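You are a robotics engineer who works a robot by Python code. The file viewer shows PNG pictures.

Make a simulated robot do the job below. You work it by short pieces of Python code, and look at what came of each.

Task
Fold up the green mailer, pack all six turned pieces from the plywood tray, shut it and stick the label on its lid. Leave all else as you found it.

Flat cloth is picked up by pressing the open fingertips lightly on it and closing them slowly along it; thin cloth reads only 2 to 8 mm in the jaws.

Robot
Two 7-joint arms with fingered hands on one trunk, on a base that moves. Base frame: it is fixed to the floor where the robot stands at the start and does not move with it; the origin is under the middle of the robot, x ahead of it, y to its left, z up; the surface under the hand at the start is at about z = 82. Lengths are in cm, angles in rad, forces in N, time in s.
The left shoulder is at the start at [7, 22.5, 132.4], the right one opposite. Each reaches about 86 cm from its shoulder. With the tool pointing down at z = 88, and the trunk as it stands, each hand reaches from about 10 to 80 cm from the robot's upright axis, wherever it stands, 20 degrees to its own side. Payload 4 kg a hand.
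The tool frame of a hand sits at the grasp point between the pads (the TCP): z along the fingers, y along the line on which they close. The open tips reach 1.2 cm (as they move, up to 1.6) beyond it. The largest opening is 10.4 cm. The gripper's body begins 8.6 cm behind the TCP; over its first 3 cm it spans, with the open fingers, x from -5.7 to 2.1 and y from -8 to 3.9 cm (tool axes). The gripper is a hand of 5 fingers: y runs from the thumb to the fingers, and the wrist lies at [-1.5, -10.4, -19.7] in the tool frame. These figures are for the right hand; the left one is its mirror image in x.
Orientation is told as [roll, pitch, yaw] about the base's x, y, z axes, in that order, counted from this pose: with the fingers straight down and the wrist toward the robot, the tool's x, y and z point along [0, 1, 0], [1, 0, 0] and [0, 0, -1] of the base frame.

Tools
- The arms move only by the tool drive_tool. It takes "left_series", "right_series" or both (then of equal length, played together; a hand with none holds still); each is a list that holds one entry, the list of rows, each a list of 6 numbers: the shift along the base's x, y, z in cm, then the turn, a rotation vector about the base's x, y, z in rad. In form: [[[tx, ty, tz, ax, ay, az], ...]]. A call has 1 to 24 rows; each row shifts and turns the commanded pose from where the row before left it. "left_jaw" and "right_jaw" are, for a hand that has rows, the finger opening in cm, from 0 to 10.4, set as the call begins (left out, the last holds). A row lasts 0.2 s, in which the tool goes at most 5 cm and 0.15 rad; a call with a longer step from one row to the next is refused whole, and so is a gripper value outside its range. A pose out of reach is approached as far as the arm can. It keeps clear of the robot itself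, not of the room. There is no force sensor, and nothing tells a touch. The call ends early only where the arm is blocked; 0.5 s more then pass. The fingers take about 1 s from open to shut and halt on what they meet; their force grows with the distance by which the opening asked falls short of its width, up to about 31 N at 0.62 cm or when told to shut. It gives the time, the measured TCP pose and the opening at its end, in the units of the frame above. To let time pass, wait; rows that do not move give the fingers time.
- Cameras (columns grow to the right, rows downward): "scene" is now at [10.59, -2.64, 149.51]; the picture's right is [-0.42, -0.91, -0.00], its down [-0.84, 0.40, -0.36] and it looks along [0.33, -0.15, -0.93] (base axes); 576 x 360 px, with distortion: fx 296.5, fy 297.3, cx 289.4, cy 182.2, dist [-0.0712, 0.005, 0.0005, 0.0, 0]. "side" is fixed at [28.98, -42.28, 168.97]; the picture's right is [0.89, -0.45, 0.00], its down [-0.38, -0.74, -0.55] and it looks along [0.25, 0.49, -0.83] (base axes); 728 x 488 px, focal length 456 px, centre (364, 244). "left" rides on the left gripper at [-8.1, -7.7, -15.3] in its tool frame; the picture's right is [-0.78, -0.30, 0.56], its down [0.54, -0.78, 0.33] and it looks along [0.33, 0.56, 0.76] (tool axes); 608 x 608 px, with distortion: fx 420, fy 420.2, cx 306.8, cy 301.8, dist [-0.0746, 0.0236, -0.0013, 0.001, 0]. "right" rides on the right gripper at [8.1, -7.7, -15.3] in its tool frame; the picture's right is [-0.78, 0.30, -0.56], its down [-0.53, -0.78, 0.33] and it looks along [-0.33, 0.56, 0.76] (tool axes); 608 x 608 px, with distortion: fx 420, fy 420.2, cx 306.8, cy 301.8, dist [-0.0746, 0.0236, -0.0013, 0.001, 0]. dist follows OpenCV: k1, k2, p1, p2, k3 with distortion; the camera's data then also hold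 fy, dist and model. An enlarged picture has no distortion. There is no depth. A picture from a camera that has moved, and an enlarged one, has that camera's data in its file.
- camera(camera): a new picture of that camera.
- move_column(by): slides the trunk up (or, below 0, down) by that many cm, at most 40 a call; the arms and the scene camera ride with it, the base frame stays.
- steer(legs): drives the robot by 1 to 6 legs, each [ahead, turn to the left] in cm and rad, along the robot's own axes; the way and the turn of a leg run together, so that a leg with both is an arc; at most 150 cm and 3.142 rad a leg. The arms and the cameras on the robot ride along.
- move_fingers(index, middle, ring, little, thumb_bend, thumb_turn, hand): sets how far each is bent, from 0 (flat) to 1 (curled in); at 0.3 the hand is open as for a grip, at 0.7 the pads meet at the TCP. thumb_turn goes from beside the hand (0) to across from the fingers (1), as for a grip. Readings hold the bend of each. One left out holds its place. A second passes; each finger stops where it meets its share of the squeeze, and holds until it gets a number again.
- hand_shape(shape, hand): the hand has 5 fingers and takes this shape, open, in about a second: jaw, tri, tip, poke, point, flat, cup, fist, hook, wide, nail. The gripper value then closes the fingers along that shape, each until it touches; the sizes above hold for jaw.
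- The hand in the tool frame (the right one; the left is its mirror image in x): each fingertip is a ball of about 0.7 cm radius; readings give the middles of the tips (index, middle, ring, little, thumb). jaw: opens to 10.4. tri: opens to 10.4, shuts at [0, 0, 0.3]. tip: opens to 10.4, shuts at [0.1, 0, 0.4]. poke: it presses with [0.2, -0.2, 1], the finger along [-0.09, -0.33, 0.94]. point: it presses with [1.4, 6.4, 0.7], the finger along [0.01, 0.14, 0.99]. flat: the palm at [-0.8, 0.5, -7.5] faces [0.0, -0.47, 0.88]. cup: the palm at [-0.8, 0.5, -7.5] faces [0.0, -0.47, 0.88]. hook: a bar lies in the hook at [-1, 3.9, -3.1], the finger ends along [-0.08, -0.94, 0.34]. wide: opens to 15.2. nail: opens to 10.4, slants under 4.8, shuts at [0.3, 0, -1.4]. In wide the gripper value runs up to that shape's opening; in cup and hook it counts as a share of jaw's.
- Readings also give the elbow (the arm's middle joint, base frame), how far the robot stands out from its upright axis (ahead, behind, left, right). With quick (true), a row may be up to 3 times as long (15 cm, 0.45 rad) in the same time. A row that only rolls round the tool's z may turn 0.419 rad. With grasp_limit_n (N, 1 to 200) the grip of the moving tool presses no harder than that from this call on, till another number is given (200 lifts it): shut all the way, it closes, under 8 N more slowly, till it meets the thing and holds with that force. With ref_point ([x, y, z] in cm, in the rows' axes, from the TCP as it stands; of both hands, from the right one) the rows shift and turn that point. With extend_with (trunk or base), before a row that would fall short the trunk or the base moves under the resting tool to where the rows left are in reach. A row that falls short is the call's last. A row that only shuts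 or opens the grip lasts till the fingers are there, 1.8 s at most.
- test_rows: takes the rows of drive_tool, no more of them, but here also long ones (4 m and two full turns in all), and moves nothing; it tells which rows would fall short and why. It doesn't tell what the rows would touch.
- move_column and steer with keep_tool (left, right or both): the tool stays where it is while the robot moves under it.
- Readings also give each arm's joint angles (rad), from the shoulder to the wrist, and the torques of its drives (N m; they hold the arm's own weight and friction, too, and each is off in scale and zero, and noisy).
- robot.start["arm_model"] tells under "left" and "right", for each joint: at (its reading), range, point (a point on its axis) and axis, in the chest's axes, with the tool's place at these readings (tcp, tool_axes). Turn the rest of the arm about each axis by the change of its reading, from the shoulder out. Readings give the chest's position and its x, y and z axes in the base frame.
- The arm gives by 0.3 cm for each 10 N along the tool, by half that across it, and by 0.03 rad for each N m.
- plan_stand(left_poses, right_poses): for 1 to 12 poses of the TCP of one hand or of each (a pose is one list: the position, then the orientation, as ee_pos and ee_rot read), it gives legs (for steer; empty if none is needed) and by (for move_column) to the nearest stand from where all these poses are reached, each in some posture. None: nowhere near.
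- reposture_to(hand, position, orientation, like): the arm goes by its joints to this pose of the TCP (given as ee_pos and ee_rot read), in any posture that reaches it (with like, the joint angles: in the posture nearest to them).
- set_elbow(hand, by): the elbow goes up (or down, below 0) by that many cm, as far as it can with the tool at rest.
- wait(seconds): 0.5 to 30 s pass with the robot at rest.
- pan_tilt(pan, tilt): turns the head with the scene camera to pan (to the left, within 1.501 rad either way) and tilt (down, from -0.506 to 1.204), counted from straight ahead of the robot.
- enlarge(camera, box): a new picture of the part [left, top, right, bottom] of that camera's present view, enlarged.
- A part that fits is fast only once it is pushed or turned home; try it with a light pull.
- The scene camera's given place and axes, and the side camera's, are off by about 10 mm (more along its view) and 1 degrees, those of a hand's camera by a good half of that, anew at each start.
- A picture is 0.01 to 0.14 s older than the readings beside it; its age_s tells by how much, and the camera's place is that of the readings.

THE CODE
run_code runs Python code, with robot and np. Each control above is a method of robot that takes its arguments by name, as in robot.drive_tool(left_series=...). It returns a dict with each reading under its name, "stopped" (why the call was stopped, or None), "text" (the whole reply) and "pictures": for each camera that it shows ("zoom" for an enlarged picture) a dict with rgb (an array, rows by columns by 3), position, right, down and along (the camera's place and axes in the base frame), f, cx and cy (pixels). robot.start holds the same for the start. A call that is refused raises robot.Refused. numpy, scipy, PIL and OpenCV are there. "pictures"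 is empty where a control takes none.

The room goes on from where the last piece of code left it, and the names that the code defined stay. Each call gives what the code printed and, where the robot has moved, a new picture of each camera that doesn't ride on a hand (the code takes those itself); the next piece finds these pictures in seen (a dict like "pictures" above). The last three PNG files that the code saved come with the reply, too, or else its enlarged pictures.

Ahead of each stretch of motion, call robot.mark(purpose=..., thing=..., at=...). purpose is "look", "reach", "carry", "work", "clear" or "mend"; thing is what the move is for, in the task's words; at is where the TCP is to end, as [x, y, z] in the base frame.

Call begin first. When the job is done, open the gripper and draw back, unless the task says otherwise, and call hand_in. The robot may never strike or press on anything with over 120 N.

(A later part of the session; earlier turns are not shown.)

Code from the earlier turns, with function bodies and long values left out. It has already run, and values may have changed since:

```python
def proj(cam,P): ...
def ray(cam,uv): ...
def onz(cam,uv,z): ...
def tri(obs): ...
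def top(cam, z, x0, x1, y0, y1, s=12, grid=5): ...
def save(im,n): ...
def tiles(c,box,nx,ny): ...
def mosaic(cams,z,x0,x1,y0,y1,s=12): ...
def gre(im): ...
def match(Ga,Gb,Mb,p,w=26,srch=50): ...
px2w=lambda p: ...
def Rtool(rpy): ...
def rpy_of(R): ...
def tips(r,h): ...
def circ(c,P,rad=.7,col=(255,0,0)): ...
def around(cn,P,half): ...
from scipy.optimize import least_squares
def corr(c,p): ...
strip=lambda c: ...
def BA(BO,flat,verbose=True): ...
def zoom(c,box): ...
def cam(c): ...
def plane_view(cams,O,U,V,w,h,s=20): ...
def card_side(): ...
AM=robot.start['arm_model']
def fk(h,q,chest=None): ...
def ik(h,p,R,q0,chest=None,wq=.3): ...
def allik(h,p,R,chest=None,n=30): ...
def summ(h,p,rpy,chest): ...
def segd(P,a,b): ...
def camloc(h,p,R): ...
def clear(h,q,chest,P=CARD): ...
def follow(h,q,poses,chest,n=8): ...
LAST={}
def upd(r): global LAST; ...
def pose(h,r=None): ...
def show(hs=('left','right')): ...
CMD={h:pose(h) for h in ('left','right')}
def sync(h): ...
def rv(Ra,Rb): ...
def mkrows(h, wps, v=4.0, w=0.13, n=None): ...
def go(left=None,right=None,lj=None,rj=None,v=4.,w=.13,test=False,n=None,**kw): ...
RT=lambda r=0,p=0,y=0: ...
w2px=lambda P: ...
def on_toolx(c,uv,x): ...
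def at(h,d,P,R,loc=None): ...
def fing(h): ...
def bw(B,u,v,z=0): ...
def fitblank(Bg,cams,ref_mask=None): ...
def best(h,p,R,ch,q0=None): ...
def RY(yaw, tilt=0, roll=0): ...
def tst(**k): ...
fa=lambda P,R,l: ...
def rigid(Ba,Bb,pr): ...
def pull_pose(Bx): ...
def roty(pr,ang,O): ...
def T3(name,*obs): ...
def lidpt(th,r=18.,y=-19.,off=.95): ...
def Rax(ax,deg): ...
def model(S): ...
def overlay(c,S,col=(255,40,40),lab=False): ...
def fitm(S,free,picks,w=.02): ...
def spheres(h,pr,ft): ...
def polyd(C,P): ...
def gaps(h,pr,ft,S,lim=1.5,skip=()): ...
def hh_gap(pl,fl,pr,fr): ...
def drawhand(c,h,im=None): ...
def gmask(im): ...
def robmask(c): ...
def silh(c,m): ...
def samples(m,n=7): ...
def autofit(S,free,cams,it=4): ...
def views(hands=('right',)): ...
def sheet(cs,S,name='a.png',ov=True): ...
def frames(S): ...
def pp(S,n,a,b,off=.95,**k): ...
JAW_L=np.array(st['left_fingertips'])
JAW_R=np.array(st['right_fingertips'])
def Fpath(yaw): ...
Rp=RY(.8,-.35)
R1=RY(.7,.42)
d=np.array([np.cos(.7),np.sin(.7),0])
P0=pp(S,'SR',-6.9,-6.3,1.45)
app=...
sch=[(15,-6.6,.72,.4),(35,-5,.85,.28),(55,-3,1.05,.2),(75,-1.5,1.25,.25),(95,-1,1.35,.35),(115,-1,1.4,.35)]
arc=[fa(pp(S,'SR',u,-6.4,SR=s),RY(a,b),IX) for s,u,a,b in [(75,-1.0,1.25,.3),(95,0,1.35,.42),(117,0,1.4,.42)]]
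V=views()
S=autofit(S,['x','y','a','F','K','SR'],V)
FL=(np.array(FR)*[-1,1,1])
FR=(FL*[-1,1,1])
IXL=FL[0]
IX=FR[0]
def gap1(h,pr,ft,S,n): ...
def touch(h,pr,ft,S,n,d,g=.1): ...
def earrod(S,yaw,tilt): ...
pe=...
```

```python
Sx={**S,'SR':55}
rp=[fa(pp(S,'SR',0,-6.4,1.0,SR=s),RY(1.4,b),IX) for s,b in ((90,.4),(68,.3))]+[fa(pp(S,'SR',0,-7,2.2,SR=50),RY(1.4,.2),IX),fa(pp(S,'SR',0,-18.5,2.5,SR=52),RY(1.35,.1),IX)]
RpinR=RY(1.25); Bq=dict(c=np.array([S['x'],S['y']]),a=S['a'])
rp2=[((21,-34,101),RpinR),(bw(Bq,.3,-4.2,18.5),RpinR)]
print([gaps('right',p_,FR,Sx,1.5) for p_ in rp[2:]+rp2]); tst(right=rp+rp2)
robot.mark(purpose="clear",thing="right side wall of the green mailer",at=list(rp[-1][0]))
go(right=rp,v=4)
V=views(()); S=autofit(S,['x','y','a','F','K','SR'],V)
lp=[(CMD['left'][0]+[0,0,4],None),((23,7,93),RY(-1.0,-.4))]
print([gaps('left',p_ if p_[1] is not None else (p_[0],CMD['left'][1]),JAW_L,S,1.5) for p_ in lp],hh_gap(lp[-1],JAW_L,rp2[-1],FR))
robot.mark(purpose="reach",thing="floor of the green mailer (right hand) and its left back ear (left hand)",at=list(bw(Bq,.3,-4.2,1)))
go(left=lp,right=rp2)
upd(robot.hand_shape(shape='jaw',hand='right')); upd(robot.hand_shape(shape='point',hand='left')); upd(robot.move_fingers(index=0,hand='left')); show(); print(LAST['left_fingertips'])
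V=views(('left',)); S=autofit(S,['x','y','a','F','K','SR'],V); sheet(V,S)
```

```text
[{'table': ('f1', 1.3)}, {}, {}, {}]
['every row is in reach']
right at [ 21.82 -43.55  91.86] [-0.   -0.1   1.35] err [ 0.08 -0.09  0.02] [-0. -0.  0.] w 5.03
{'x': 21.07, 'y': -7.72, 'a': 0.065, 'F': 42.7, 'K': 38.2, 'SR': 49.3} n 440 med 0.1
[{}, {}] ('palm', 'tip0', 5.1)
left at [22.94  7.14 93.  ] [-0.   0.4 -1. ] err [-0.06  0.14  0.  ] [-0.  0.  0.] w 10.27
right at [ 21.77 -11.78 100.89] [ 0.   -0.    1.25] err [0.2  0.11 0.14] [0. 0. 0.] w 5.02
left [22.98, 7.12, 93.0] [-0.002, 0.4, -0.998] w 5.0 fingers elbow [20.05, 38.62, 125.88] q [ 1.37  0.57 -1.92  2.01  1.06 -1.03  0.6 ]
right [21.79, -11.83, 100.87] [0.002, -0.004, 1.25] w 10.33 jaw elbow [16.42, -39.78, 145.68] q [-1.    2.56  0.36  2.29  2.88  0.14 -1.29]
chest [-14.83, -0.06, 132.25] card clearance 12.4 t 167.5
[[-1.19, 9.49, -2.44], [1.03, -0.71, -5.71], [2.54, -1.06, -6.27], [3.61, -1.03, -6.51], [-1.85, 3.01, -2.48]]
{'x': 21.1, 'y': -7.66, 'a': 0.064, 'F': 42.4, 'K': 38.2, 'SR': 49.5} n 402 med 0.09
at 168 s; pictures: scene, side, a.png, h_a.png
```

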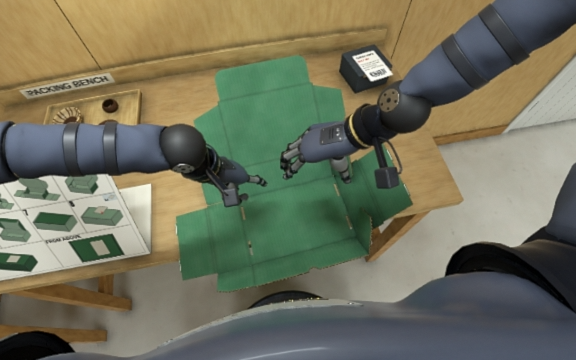

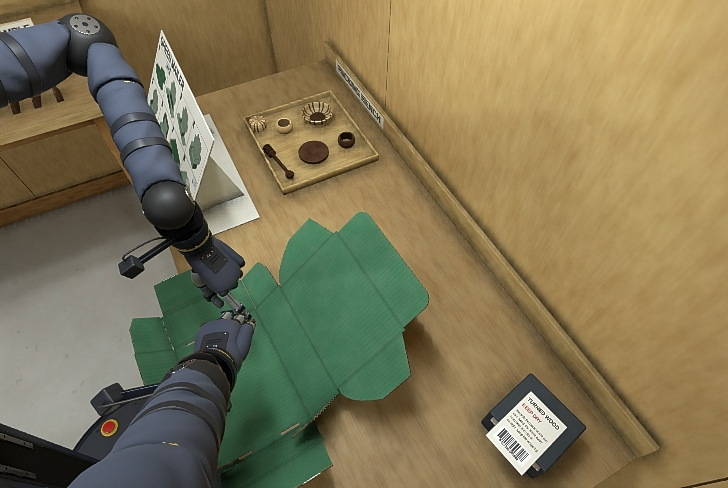

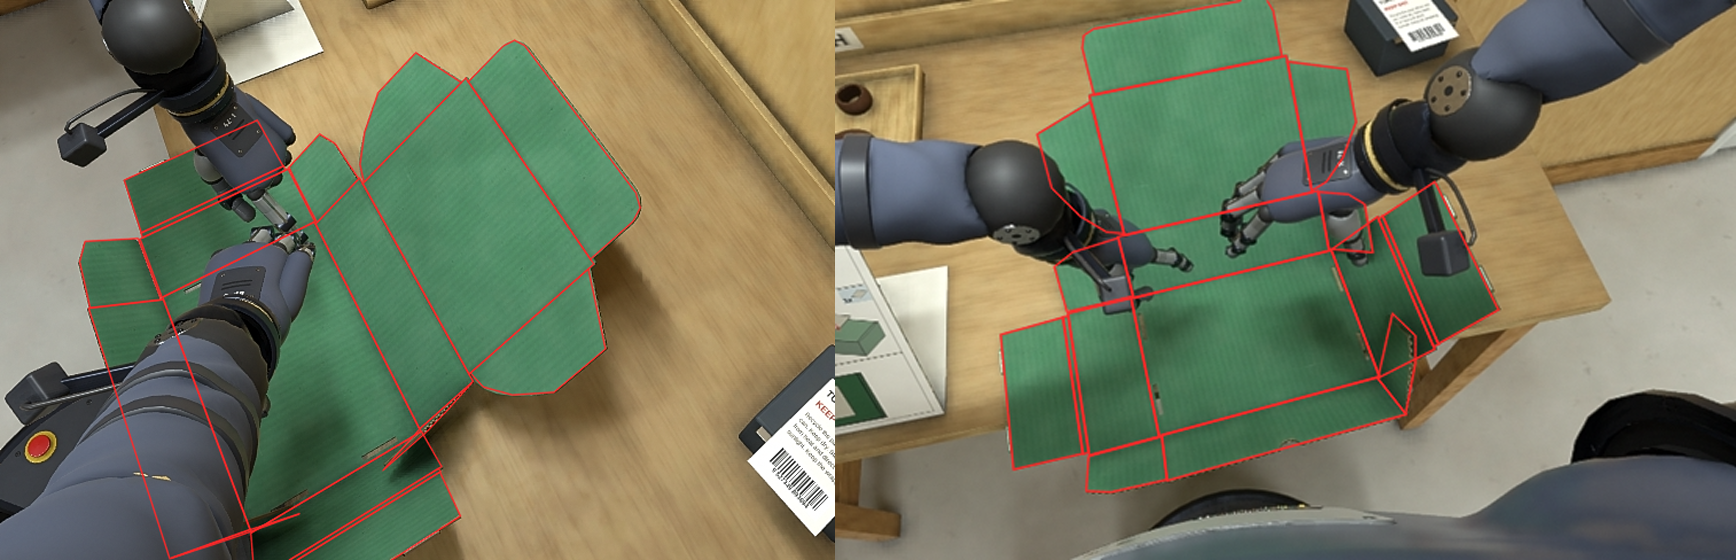

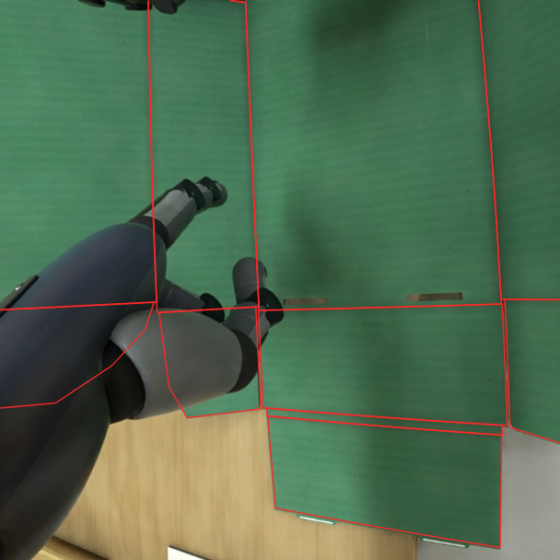

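```python
pinR=(bw(Bq,.3,-4.2,.95-.55),RpinR)
print(robot.test_rows(right_series=[mkrows('right',[pinR])[0]])['text'])
q=np.array(LAST['right_joint angles']); ch=LAST['chest position']
for q2,e,a in follow('right',q,[pinR],ch,6): print(q2,round(e,2),fk('right',q2,ch)[2][3].round(0))
def nullwalk(h,q,p,R,ch,dz,n=12):
    lo_,hi_=np.array(AM[h]['range']).T; out=[]
    for i in range(n):
        zt=fk(h,q,ch)[2][3][2]+dz; q0=q.copy()
        def f(q):
            P,RR,pts=fk(h,q,ch); return np.r_[(P-p)*5,rv(R,RR)*100,.3*(q-q0),.3*(pts[3][2]-zt)]
        q=least_squares(f,np.clip(q,lo_+.011,hi_-.011),bounds=(lo_+.01,hi_-.01)).x; out.append(q); print(q,fk(h,q,ch)[2][3].round(0))
    return out
_=nullwalk('right',q,*pose('right'),ch,-3)
```

```text
right hand would fall short: row 2, 3, 4, 5 (row 2: joint 1, 2, 5 at its end (1 is at the shoulder); short by 3.1 cm and 0.0 rad; another posture of the arm reaches the last pose; with extend_with the robot looks for a place from which the rows are in reach)
right fingertips at the last pose, as now bent (base frame): [[22.9, -6.2, 82.4], [24.5, -6.7, 82.3], [26.2, -7.2, 82.7], [27.5, -8.0, 84.6], [19.8, -17.6, 82.5]]
[-1.12  2.55  0.38  2.24  2.84  0.18 -1.32] 0.06 [ 18. -40. 143.]
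[-1.13  2.55  0.34  2.22  2.59  0.19 -1.1 ] 2.26 [ 18. -41. 142.]
[-1.13  2.55  0.29  2.21  2.37  0.2  -0.91] 4.83 [ 18. -41. 142.]
[-1.13  2.55  0.25  2.2   2.24  0.21 -0.8 ] 7.47 [ 18. -41. 142.]
[-1.13  2.55  0.22  2.19  2.16  0.22 -0.73] 10.14 [ 18. -41. 142.]
[-1.13  2.55  0.19  2.18  2.1   0.23 -0.68] 12.84 [ 18. -41. 142.]
[-1.    2.56  0.36  2.29  2.85  0.15 -1.27] [ 17. -40. 146.]
[-1.    2.56  0.36  2.29  2.85  0.15 -1.27] [ 17. -40. 146.]
[-1.    2.56  0.36  2.29  2.85  0.15 -1.27] [ 17. -40. 146.]
[-1.    2.56  0.36  2.29  2.85  0.15 -1.27] [ 17. -40. 146.]
[-1.    2.56  0.36  2.29  2.85  0.15 -1.27] [ 17. -40. 146.]
[-1.    2.56  0.36  2.29  2.85  0.15 -1.27] [ 17. -40. 146.]
[-1.    2.56  0.36  2.29  2.85  0.15 -1.27] [ 17. -40. 146.]
[-1.    2.56  0.36  2.29  2.85  0.15 -1.27] [ 17. -40. 146.]
[-1.    2.56  0.36  2.29  2.85  0.15 -1.27] [ 17. -40. 146.]
[-1.    2.56  0.36  2.29  2.85  0.15 -1.27] [ 17. -40. 146.]
[-1.    2.56  0.36  2.29  2.85  0.15 -1.27] [ 17. -40. 146.]
[-1.    2.56  0.36  2.29  2.85  0.15 -1.27] [ 17. -40. 146.]
at 168 s; pictures: scene, side
```

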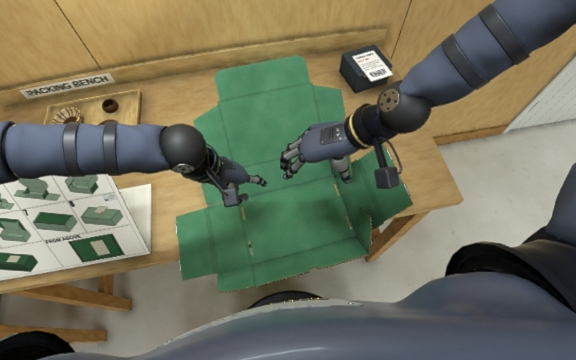

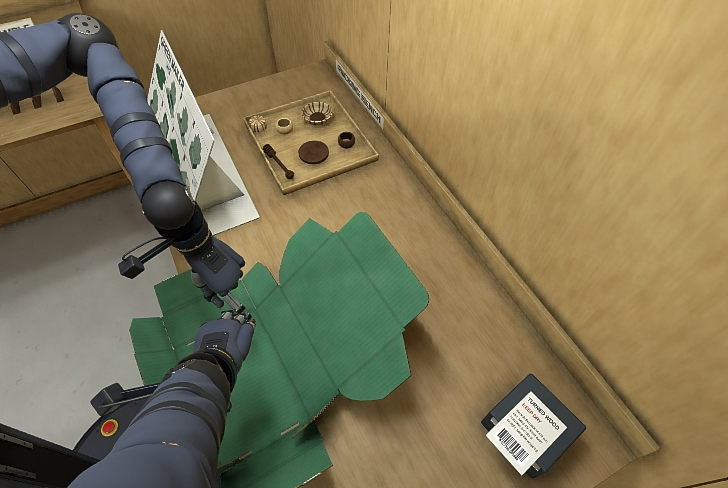

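```python
tgt=(bw(Bq,.3,-4.2,17.5),RpinR)
for q0 in ([.6,1.0,-1.0,2.1,1.1,-1.1,-.9],[.8,1.2,-1.3,2.2,1.0,-.9,-.8],[.2,1.2,-.6,2.2,1.3,-1.2,-1.1]):
    qt,e,a=ik('right',tgt[0],tgt[1],np.array(q0),ch); print(qt,e,fk('right',qt,ch)[2][3].round(0))
    for t in np.linspace(0,1,7):
        p_,R_,_=fk('right',q+(qt-q)*t,ch); C,r,_=spheres('right',(p_,R_),JAW_R); print('   ',p_.round(0),'lowest %.1f'%(C[:,2]-r).min(),hh_gap(pose('left'),FL,(p_,R_),JAW_R))
```

```text
[ 0.52  0.95 -0.86  2.28  1.14 -1.11 -0.19] 0.00029245668681196875 [  4. -48. 115.]
    [ 22. -12. 101.] lowest 99.7 ('f0', 'tip1', 7.3)
    [ 23. -20. 104.] lowest 103.1 ('f0', 'tip0', 15.5)
    [ 22. -25. 105.] lowest 103.9 ('f0', 'tip0', 20.5)
    [ 19. -26. 104.] lowest 102.4 ('f0', 'tip0', 21.3)
    [ 18. -23. 101.] lowest 99.9 ('f0', 'tip0', 18.5)
    [ 19. -18. 100.] lowest 98.3 ('f0', 'tip1', 13.0)
    [ 22. -12. 100.] lowest 98.7 ('f0', 'tip1', 6.7)
[ 0.79  1.04 -1.18  2.28  1.16 -0.94 -0.11] 0.000296262619981003 [  6. -50. 120.]
    [ 22. -12. 101.] lowest 99.7 ('f0', 'tip1', 7.3)
    [ 24. -21. 104.] lowest 103.4 ('f0', 'tip0', 16.8)
    [ 22. -26. 106.] lowest 104.3 ('f0', 'tip0', 22.4)
    [ 20. -27. 104.] lowest 102.7 ('f0', 'tip0', 22.7)
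    [ 19. -24. 102.] lowest 100.1 ('f0', 'tip0', 18.8)
    [ 20. -18. 100.] lowest 98.5 ('f0', 'tip1', 12.9)
    [ 22. -12. 100.] lowest 98.7 ('f0', 'tip1', 6.7)
[ 0.31  0.79 -0.59  2.28  1.09 -1.3  -0.3 ] 0.00044039011848651333 [  1. -45. 110.]
    [ 22. -12. 101.] lowest 99.7 ('f0', 'tip1', 7.3)
    [ 23. -19. 104.] lowest 102.9 ('f0', 'tip0', 14.6)
    [ 21. -23. 105.] lowest 103.6 ('f0', 'tip0', 19.2)
    [ 18. -24. 103.] lowest 102.0 ('f0', 'tip1', 20.3)
    [ 17. -23. 101.] lowest 99.6 ('f0', 'tip1', 17.9)
    [ 19. -18.  99.] lowest 97.9 ('f0', 'tip1', 12.8)
    [ 22. -12. 100.] lowest 98.7 ('f0', 'tip1', 6.7)
at 168 s; pictures: none, as the robot has not moved
```

```python
robot.mark(purpose="reach",thing="floor of the green mailer, to pin it",at=list(pinR[0]))
upd(robot.reposture_to(hand='right',position=[float(x) for x in tgt[0]],orientation=[0,0,1.25],like=[.5,.95,-.86,2.28,1.14,-1.1,-.2])); sync('right'); show()
pe=earrod(S,-.7,-1.05)
for e,p_ in pe: print(e,(p_[0]+p_[1]@IXL).round(1),gaps('left',p_,FL,{**S,'eKL':e},1.2),hh_gap(p_,FL,pinR,JAW_R))
pre=(pe[0][1][0]+[0.3,0,5.5],pe[0][1][1])
tst(left=[pre,pe[0][1]],right=[(pinR[0]+[0,0,2],RpinR),pinR])
go(left=[pre],right=[(pinR[0]+[0,0,2],RpinR)],v=3.5); show()
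go(left=[pe[0][1]],right=[pinR],v=1.8); show(); fing('right'); fing('left')
V=views(('left',)); S=autofit(S,['x','y','a','F','K','SR'],V); sheet(V,S)
```

```text
left [22.98, 7.12, 92.99] [-0.002, 0.4, -0.998] w 5.13 fingers elbow [20.05, 38.62, 125.88] q [ 1.37  0.57 -1.92  2.01  1.06 -1.03  0.6 ]
right [21.63, -11.92, 99.75] [0.004, -0.004, 1.252] w 10.33 jaw elbow [3.7, -48.47, 115.31] q [ 0.52  0.95 -0.85  2.28  1.15 -1.11 -0.21]
chest [-14.83, -0.03, 132.33] card clearance 12.5 t 171.7
0 [35.1 13.  84.1] {'eKL': ('f0', 0.7)} ('tip0', 'f1', 20.3)
20 [32.4 13.5 86. ] {'eKL': ('f0', 0.1)} ('tip0', 'f1', 19.7)
40 [30.5 12.7 87.6] {'eKL': ('f0', 0.1)} ('tip0', 'f1', 18.4)
60 [28.9 10.8 88.1] {'eKL': ('f0', 0.1)} ('tip0', 'f1', 16.2)
80 [28.1  8.1 89.2] {'eKL': ('f0', 0.1)} ('tip0', 'f1', 13.6)
100 [28.   5.3 89.8] {'eKL': ('tip0', 0.1)} ('tip0', 'f1', 11.1)
120 [28.5  3.1 89.5] {'eKL': ('tip0', 0.1)} ('tip0', 'f1', 9.2)
138 [29.2  1.4 88.6] {'eKL': ('tip0', 0.1)} ('tip0', 'f1', 7.8)
['every row is in reach']
left at [30.84 18.4  96.72] [ 0.    1.05 -0.69] err [-0.02  0.03 -0.01] [0.   0.   0.01] w 5.13
right at [ 21.38 -11.73  84.53] [0.   0.01 1.25] err [-0.19  0.16 -0.12] [-0.  0.  0.] w 10.33
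left [30.84, 18.4, 96.72] [0.001, 1.052, -0.694] w 5.13 fingers elbow [23.09, 33.72, 128.05] q [ 1.46  0.41 -1.94  1.34  1.67 -1.54  0.23]
right [21.38, -11.73, 84.53] [0.002, 0.005, 1.252] w 10.33 jaw elbow [0.67, -45.75, 110.31] q [ 0.32  0.83 -1.    1.95  0.97 -0.82 -0.43]
chest [-14.82, -0.1, 132.38] card clearance 9.4 t 173.3
left at [30.53 18.35 91.2 ] [ 0.01  1.05 -0.69] err [-0.03 -0.02 -0.03] [ 0. -0.  0.] w 5.13
right at [ 21.52 -11.66  83.47] [-0.01 -0.03  1.25] err [-0.05  0.23  0.82] [ 0.02 -0.02  0.  ] w 10.41
left [30.53, 18.35, 91.2] [0.008, 1.048, -0.69] w 5.13 fingers elbow [22.82, 32.16, 125.02] q [ 1.35  0.36 -1.95  1.24  1.6  -1.47  0.21]
right [21.52, -11.66, 83.47] [-0.007, -0.027, 1.251] w 10.41 jaw elbow [0.12, -45.92, 110.08] q [ 0.3   0.83 -1.    1.91  0.99 -0.75 -0.48]
chest [-14.95, -0.12, 132.38] card clearance 5.9 t 175.1
right tips tool [[0.6, 5.82, 0.32], [-1.07, 5.67, 0.37], [-2.79, 5.99, 0.02], [-4.35, 5.61, -1.97], [-0.01, -5.95, 0.17]] 
   world [[22.78, -5.94, 83.3], [24.32, -6.61, 83.26], [26.05, -6.85, 83.63], [27.38, -7.75, 85.62], [19.66, -17.31, 83.14]] 
   torq [4.5, 5.5, 1.05, 1.02, -0.44, -0.35, -0.14]
left tips tool [[-1.19, 9.62, -2.53], [1.03, -0.71, -5.71], [2.54, -1.06, -6.27], [3.61, -1.03, -6.51], [-1.85, 3.01, -2.48]] 
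   world [[35.15, 12.97, 84.12], [34.7, 16.18, 94.67], [35.91, 17.14, 95.26], [36.77, 17.82, 95.36], [32.15, 14.59, 89.82]] 
   torq [17.08, 0.13, 5.19, 0.51, -0.02, -0.29, -0.02]
{'x': 21.05, 'y': -7.68, 'a': 0.064, 'F': 42.9, 'K': 38.2, 'SR': 49.8} n 514 med 0.09
at 175 s; pictures: scene, side, a.png, h_a.png
```

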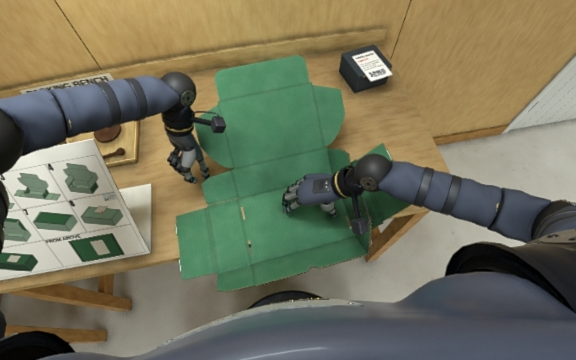

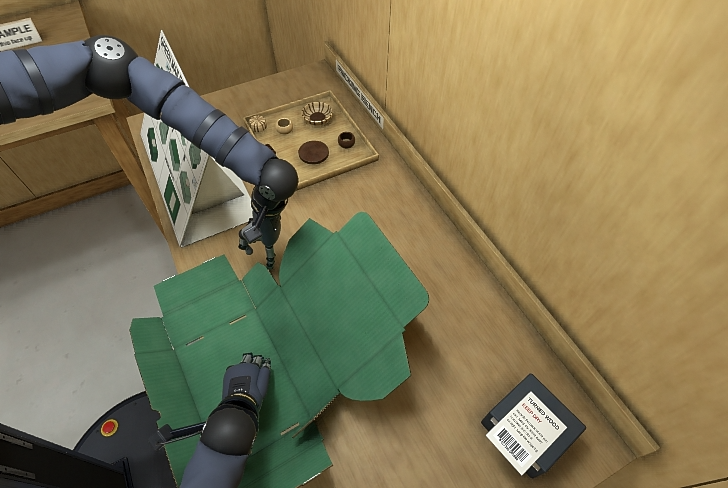

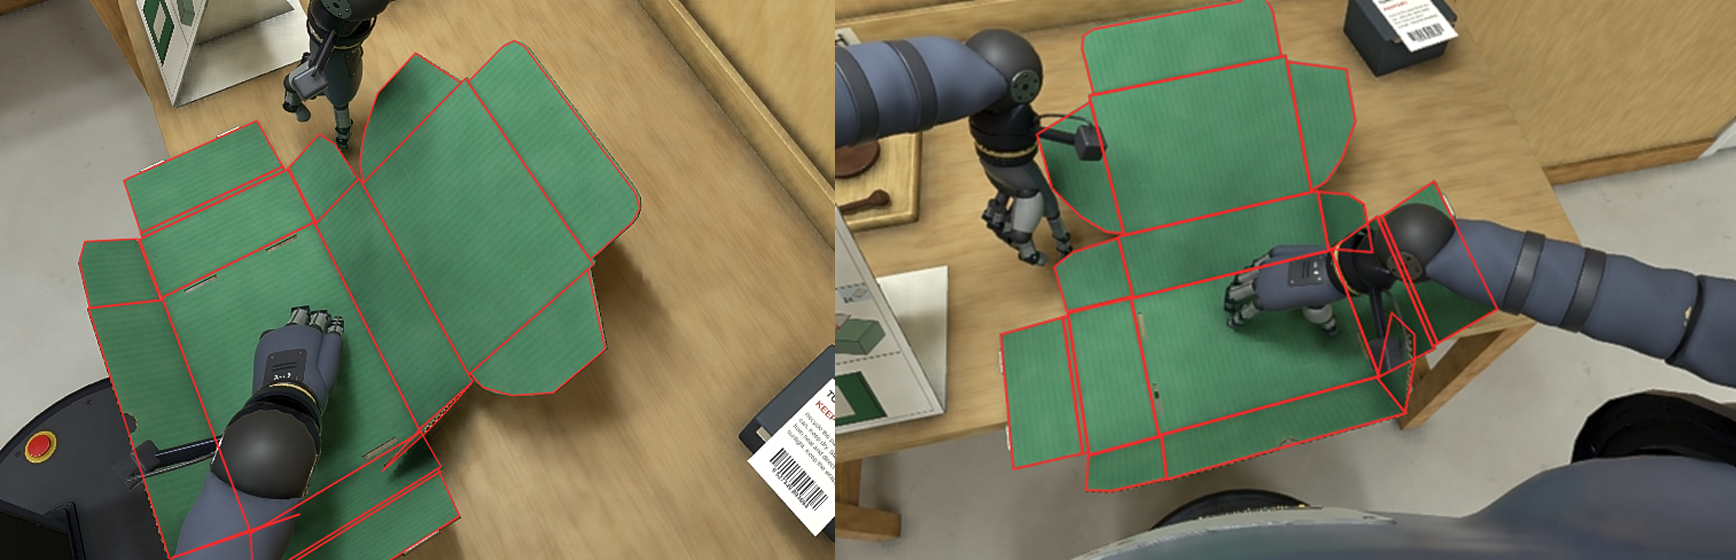

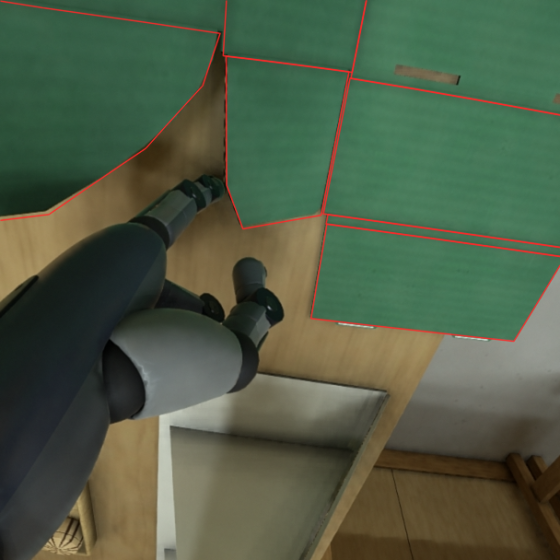

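```python
def earrod2(S,es,yaw=-.7,tilt=-1.05):
    out=[]
    for e in es:
        S2={**S,'eKL':e}; Rf,t=frames(S2)['eKL']; P=t+Rf@np.array([4.6 if e<50 else 3.8,6.1,0]); n=Rf[:,2].copy()
        if e<100: n[2]=0
        n/=np.linalg.norm(n); P=P-n*.9; P[2]-=(1.2 if e<70 else .6 if e<100 else 0)
        out.append(touch('left',fa(P,RY(yaw,tilt),IXL),FL,S2,'eKL',n,.1))
    return out
pe=earrod2(S,[3])+earrod2({**S,'K':44},[20,40,60,80])
robot.mark(purpose="work",thing="left back ear of the green mailer",at=list(earrod2({**S,'K':44},[138])[0][0]))
go(left=pe,v=1.6)
V=views(('left',)); S.update(eKL=78,K=43); S=autofit(S,['x','y','a','K','eKL'],V); sheet(V,S)
```

```text
left at [22.94 13.47 95.8 ] [ 0.01  1.05 -0.68] err [0.07 0.12 0.06] [ 0.01 -0.    0.  ] w 5.35
{'x': 21.04, 'y': -7.68, 'a': 0.064, 'K': 68.8, 'eKL': 41.7} n 416 med 0.07
at 179 s; pictures: scene, side, a.png, h_a.png
```

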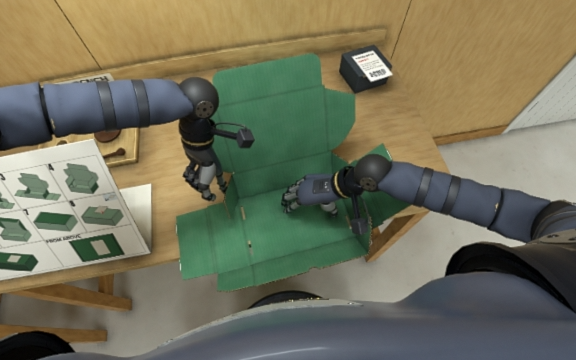

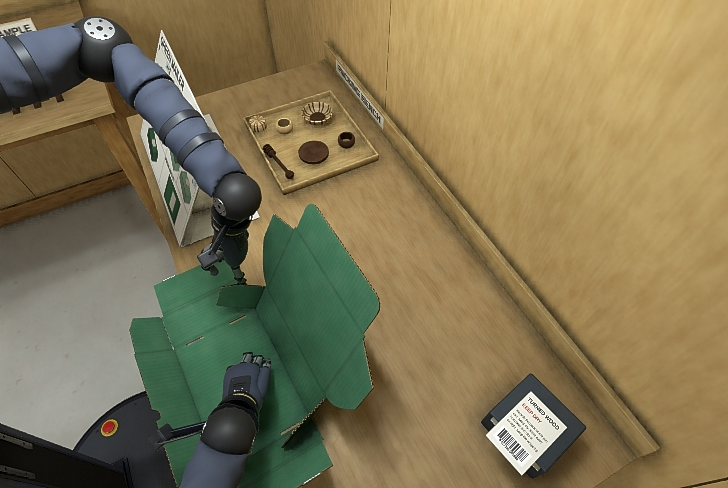

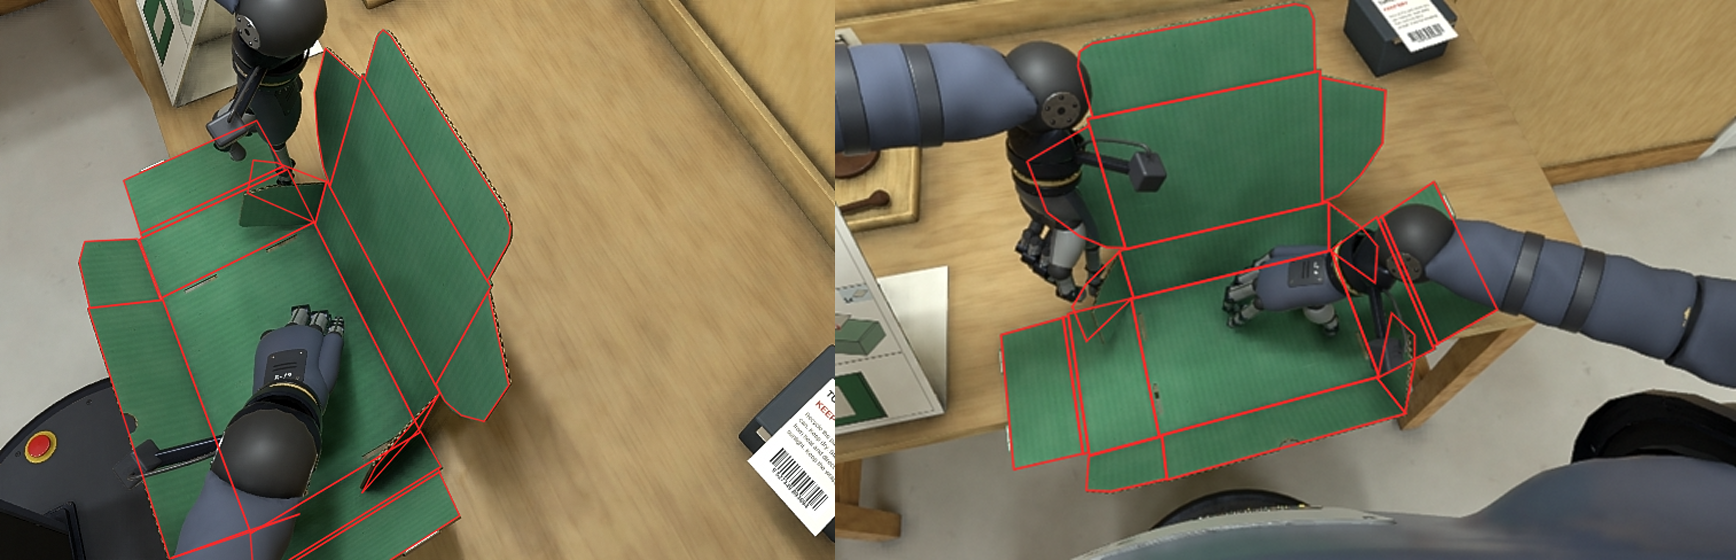

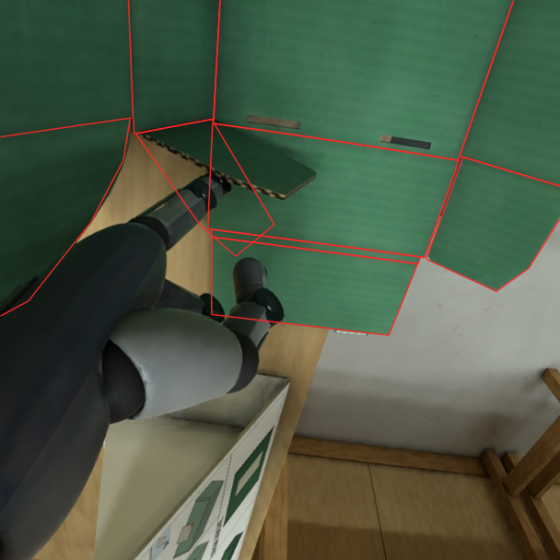

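```python
S.update(eKL=70)
pe=earrod2({**S,'K':69},[85,102,120,138],tilt=-.95)
for e,p_ in zip([85,102,120,138],pe): print((p_[0]+p_[1]@IXL).round(1),gaps('left',p_,FL,{**S,'eKL':e},1.5),hh_gap(p_,FL,pose('right'),JAW_R))
tst(left=pe); go(left=pe,v=1.8)
V=views(('left',)); S.update(eKL=138); S=autofit(S,['x','y','a','K'],V); sheet(V,S)
```

```text
[24.5  6.9 87.3] {'eKL': ('f0', 0.1)} ('tip0', 'f1', 11.4)
[24.5  4.9 88. ] {'eKL': ('tip0', 0.1)} ('tip0', 'f1', 9.6)
[25.   3.  87.8] {'eKL': ('tip0', 0.1)} ('tip0', 'f1', 7.7)
[26.   1.5 87.5] {'eKL': ('tip0', 0.1)} ('tip0', 'f1', 6.3)
['every row is in reach']
left at [21.11  7.23 93.84] [-0.    0.95 -0.7 ] err [ 0.16 -0.03 -0.06] [0.   0.   0.01] w 5.38
{'x': 21.05, 'y': -7.66, 'a': 0.064, 'K': 41.3} n 449 med 0.09
at 184 s; pictures: scene, side, a.png, h_a.png
```

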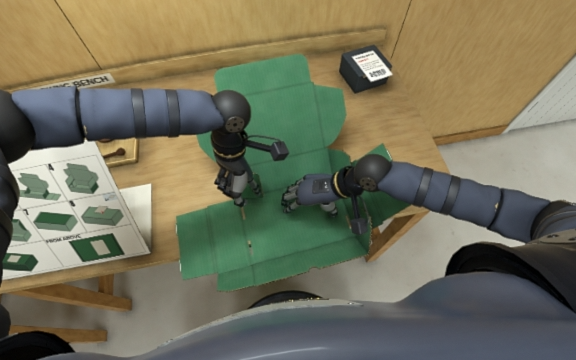

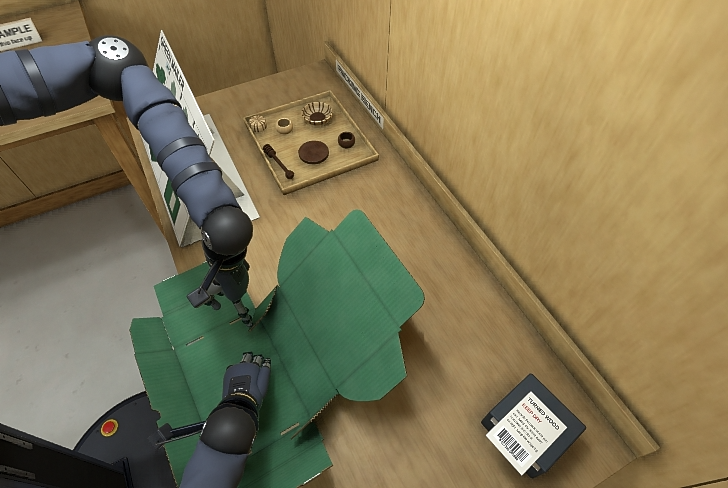

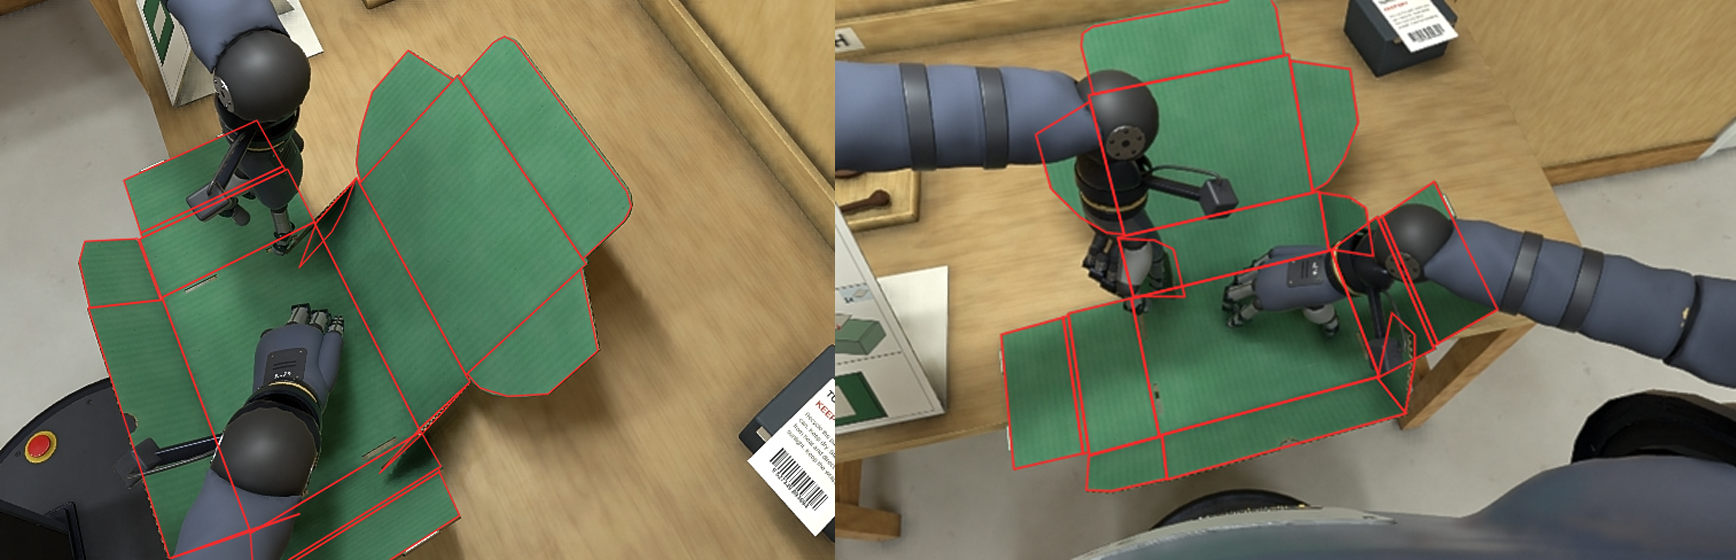

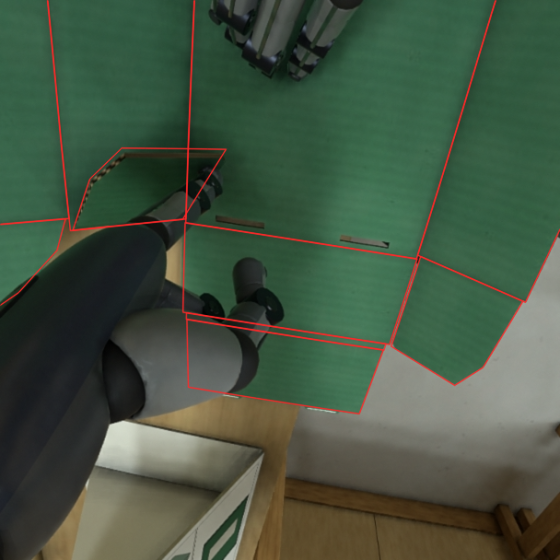

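```python
S.update(eKL=66,K=41)
tipL=tips(LAST,'left')[0]
tr_=[fa(tipL+[-1.2,4,.5],RY(-.7,-.85),IXL),fa(tipL+[-5,11,2],RY(-.9,-.45),IXL),fa(pp(S,'eFL',-3.0,11.2,-2.0),RY(-1.1,.1),IXL),fa(pp(S,'eFL',-3.8,10.2,2.0),RY(-1.1,.2),IXL),fa(pp(S,'eFL',-3.8,6.1,1.7),RY(-1.1,.2),IXL)]
st_=[(20,.95,1.2,.2),(45,.95,1.35,.15),(70,.95,1.5,.1),(95,.95,1.6,.05),(118,.95,1.65,0),(138,.95,1.65,-.1)]
path=[fa(pp(S,'eFL',-3.8,6.1,o,eFL=e),RY(-a,b),IXL) for e,o,a,b in st_]
print([gaps('left',p_,FL,S,1.) for p_ in tr_]); print([gaps('left',p_,FL,{**S,'eFL':s[0]},1.) for p_,s in zip(path,st_)],hh_gap(path[-1],FL,pose('right'),JAW_R))
o=follow('left',np.array(LAST['left_joint angles']),tr_+path,LAST['chest position'],2)[1::2]
for q,e,_ in o: print(q,round(e,2),round(clear('left',q,LAST['chest position']),1))
tst(left=tr_+path)
```

```text
[{}, {}, {}, {}, {'eFL': ('f0', 0.6)}]
[{'eFL': ('tip0', 0.2)}, {'eFL': ('tip0', 0.2)}, {'eFL': ('tip0', 0.1)}, {'eFL': ('tip0', 0.2)}, {'eFL': ('tip0', 0.1)}, {'eFL': ('tip0', 0.2)}] ('tip0', 'f0', 10.6)
[ 1.4   0.46 -1.95  1.84  1.43 -1.33  0.73] 0.0 11.9
[ 1.36  0.99 -2.07  2.26  0.9  -0.98  0.57] 0.0 8.5
[ 0.04  1.37 -1.25  2.07  0.02 -0.04  0.51] 0.0 10.1
[-0.4   1.22 -0.87  1.95 -0.01  0.11  0.36] 0.0 12.0
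[-0.3   1.15 -0.97  2.   -0.02 -0.02  0.36] 0.0 13.0
[ 0.18  1.25 -1.41  2.03  0.05 -0.    0.41] 0.0 11.1
[ 1.01  1.19 -2.18  2.06  0.16 -0.01  0.45] 0.0 9.9
[ 1.4   0.98 -2.51  2.06  0.24 -0.    0.52] 0.0 8.9
[ 1.5   0.83 -2.55  2.06  1.08 -0.06 -0.23] 0.01 8.8
[ 1.46  0.77 -2.44  2.06  1.05 -0.18 -0.18] 0.0 9.6
[ 1.37  0.74 -2.29  2.11  0.91 -0.42 -0.01] 0.0 12.0
['every row is in reach']
at 187 s; pictures: scene, side
```

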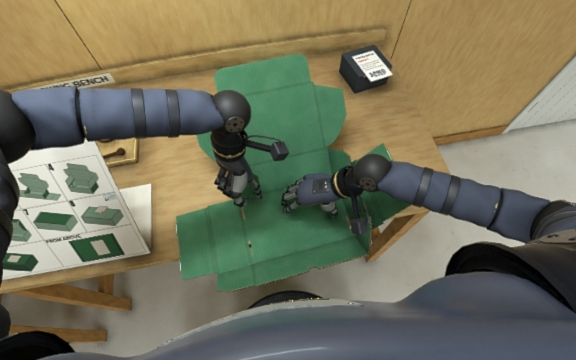

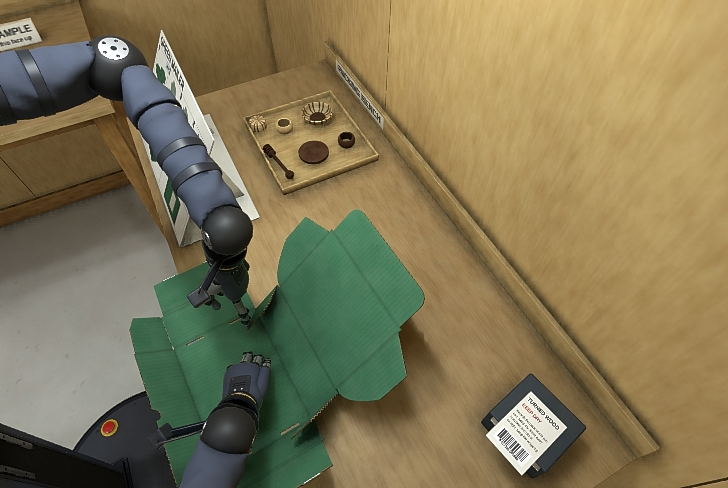

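```python
robot.mark(purpose="reach",thing="left front ear of the green mailer",at=list(tr_[-1][0]))
go(left=tr_[:3]); show(('left',))
if LAST['left_elbow'][2]>116: upd(robot.set_elbow(hand='left',by=round(112-LAST['left_elbow'][2],1))); sync('left'); show(('left',))
go(left=tr_[3:],v=3); show(('left',))
V=views(('left',)); S=autofit(S,['x','y','a','K','F'],V); sheet(V,S)
```

```text
left at [ 6.81 24.65 82.05] [ 0.  -0.1 -1.1] err [-0.02  0.15 -0.23] [ 0. -0.  0.] w 5.13
left [6.81, 24.65, 82.05] [0.003, -0.1, -1.099] w 5.13 fingers elbow [-6.18, 54.68, 124.09] q [ 0.13  1.37 -1.36  2.07 -0.62 -0.05  1.15]
chest [-14.97, 0.17, 132.47] card clearance 10.1 t 190.7
left [6.8, 24.63, 82.05] [0.003, -0.1, -1.099] w 5.13 fingers elbow [-11.1, 53.91, 122.56] q [-0.44  1.3  -0.71  2.08  1.2  -0.13 -0.75]
chest [-14.92, -0.04, 132.18] card clearance 10.1 t 193.6
left at [ 4.27 18.62 79.2 ] [-0.  -0.2 -1.1] err [ 0.04 -0.25  0.01] [-0.01 -0.    0.  ] w 5.13
left [4.27, 18.62, 79.2] [-0.002, -0.205, -1.097] w 5.13 fingers elbow [-16.35, 49.98, 116.23] q [-0.59  1.02 -0.58  2.01  1.38 -0.2  -1.15]
chest [-15.22, -0.02, 132.19] card clearance 13.1 t 195.3
{'x': 21.06, 'y': -7.68, 'a': 0.065, 'K': 41.5, 'F': 43.0} n 476 med 0.11
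at 197 s; pictures: scene, side, a.png, h_a.png
```

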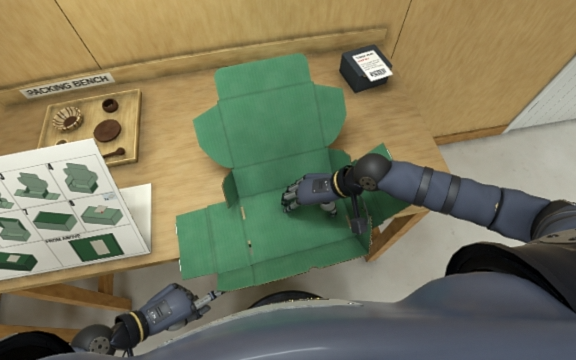

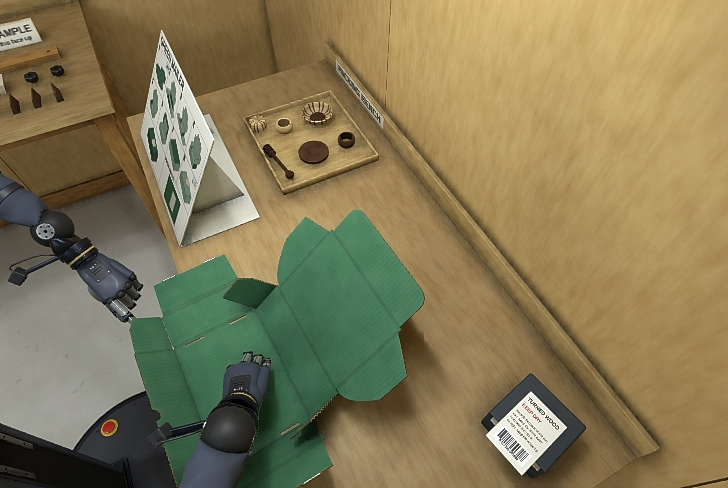

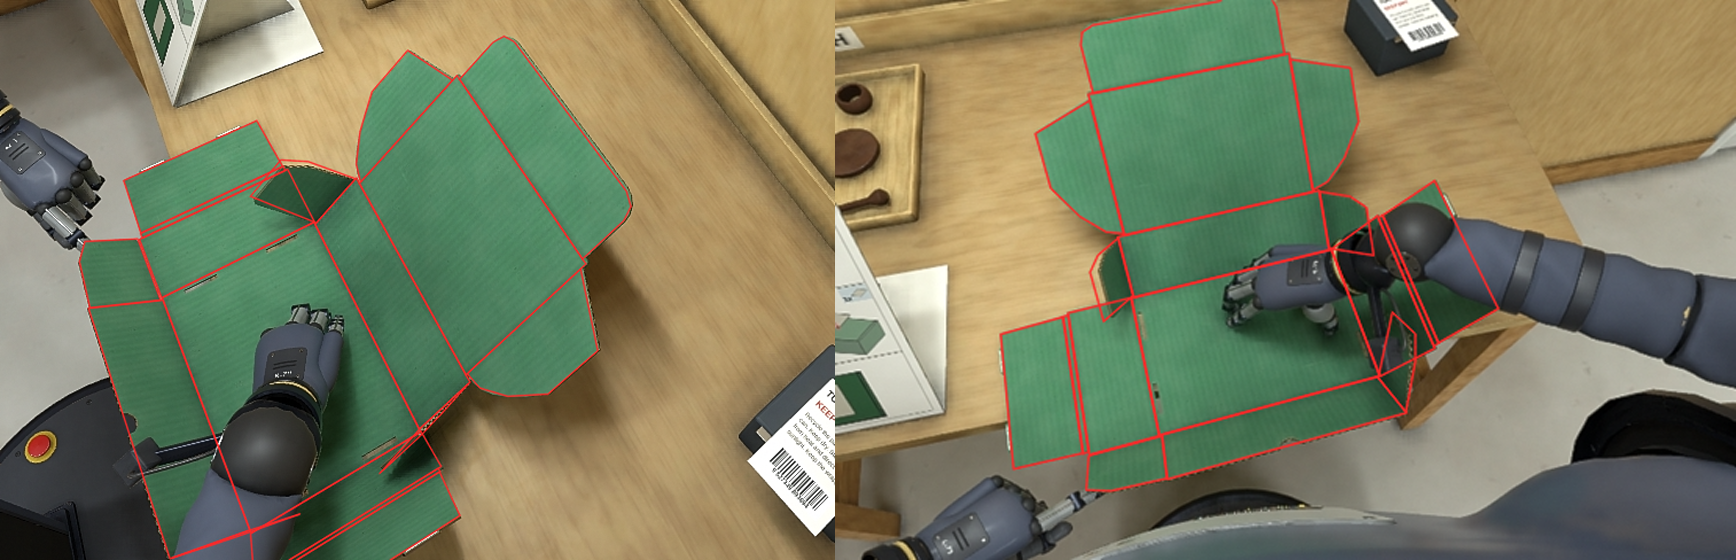

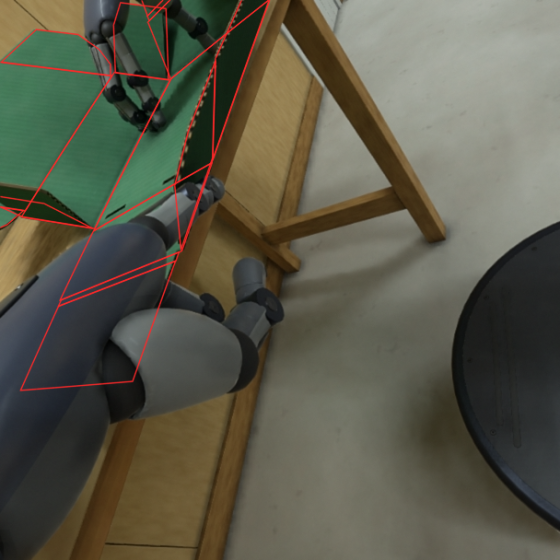

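```python
S.update(eKL=73)
robot.mark(purpose="work",thing="left front ear of the green mailer",at=list(path[-1][0]))
tst(left=path); go(left=path,v=1.8); show(('left',)); save(cam('left')['rgb'],'c.png')
S.update(eFL=72)
back=[fa(pp(S,'eFL',-3.8,6.1,1.3,eFL=e),RY(-a,b),IXL) for e,a,b in((110,1.55,0),(80,1.4,.1),(52,1.2,.2))]
R1=RY(-.7,.42); d=np.array([np.cos(.7),-np.sin(.7),0]); P0=pp(S,'SL',-6.6,6.3,1.45)
app=[fa(P0-d*6.5+[0,1.5,4.5],R1,IXL),fa(P0-d*5.5,R1,IXL),fa(P0,R1,IXL)]
print([gaps('left',p_,FL,S,1.) for p_ in back[1:]+app]); tst(left=back+app)
robot.mark(purpose="reach",thing="underside of the mailer's left side wall",at=list(app[-1][0]))
go(left=back+app[:2],v=3.5); show(('left',))
V=views(('left',)); S=autofit(S,['x','y','a','K','F'],V); sheet(V,S)
```

```text
['every row is in reach']
left at [14.28 10.36 87.02] [-0.    0.1  -1.65] err [ 0.03 -0.02  0.22] [0. 0. 0.] w 4.53
left [14.28, 10.36, 87.02] [-0.002, 0.101, -1.648] w 4.53 fingers elbow [-1.66, 43.72, 107.3] q [ 0.18  0.74 -0.84  2.12  0.97 -1.22 -0.73]
chest [-14.84, 0.03, 132.13] card clearance 12.3 t 200.6
[{'eFL': ('tip0', -0.4)}, {}, {}, {}, {'SL': ('f0', 0.1), 'pL': ('f0', 0.0), 'iL': ('f0', 0.0)}]
['every row is in reach']
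left at [ 3.85 20.35 74.64] [-0.01 -0.43 -0.7 ] err [ 0.07 -0.31  0.08] [-0.01 -0.   -0.  ] w 5.14
left [3.85, 20.35, 74.64] [-0.005, -0.426, -0.698] w 5.14 fingers elbow [-29.69, 34.74, 110.81] q [-0.86  0.38 -0.04  1.7   2.17 -0.54 -2.22]
chest [-14.99, -0.05, 132.27] card clearance 13.6 t 204.6
{'x': 21.06, 'y': -7.69, 'a': 0.066, 'K': 41.1, 'F': 44.4} n 539 med 0.12
at 206 s; pictures: scene, side, c.png, a.png, h_a.png
```

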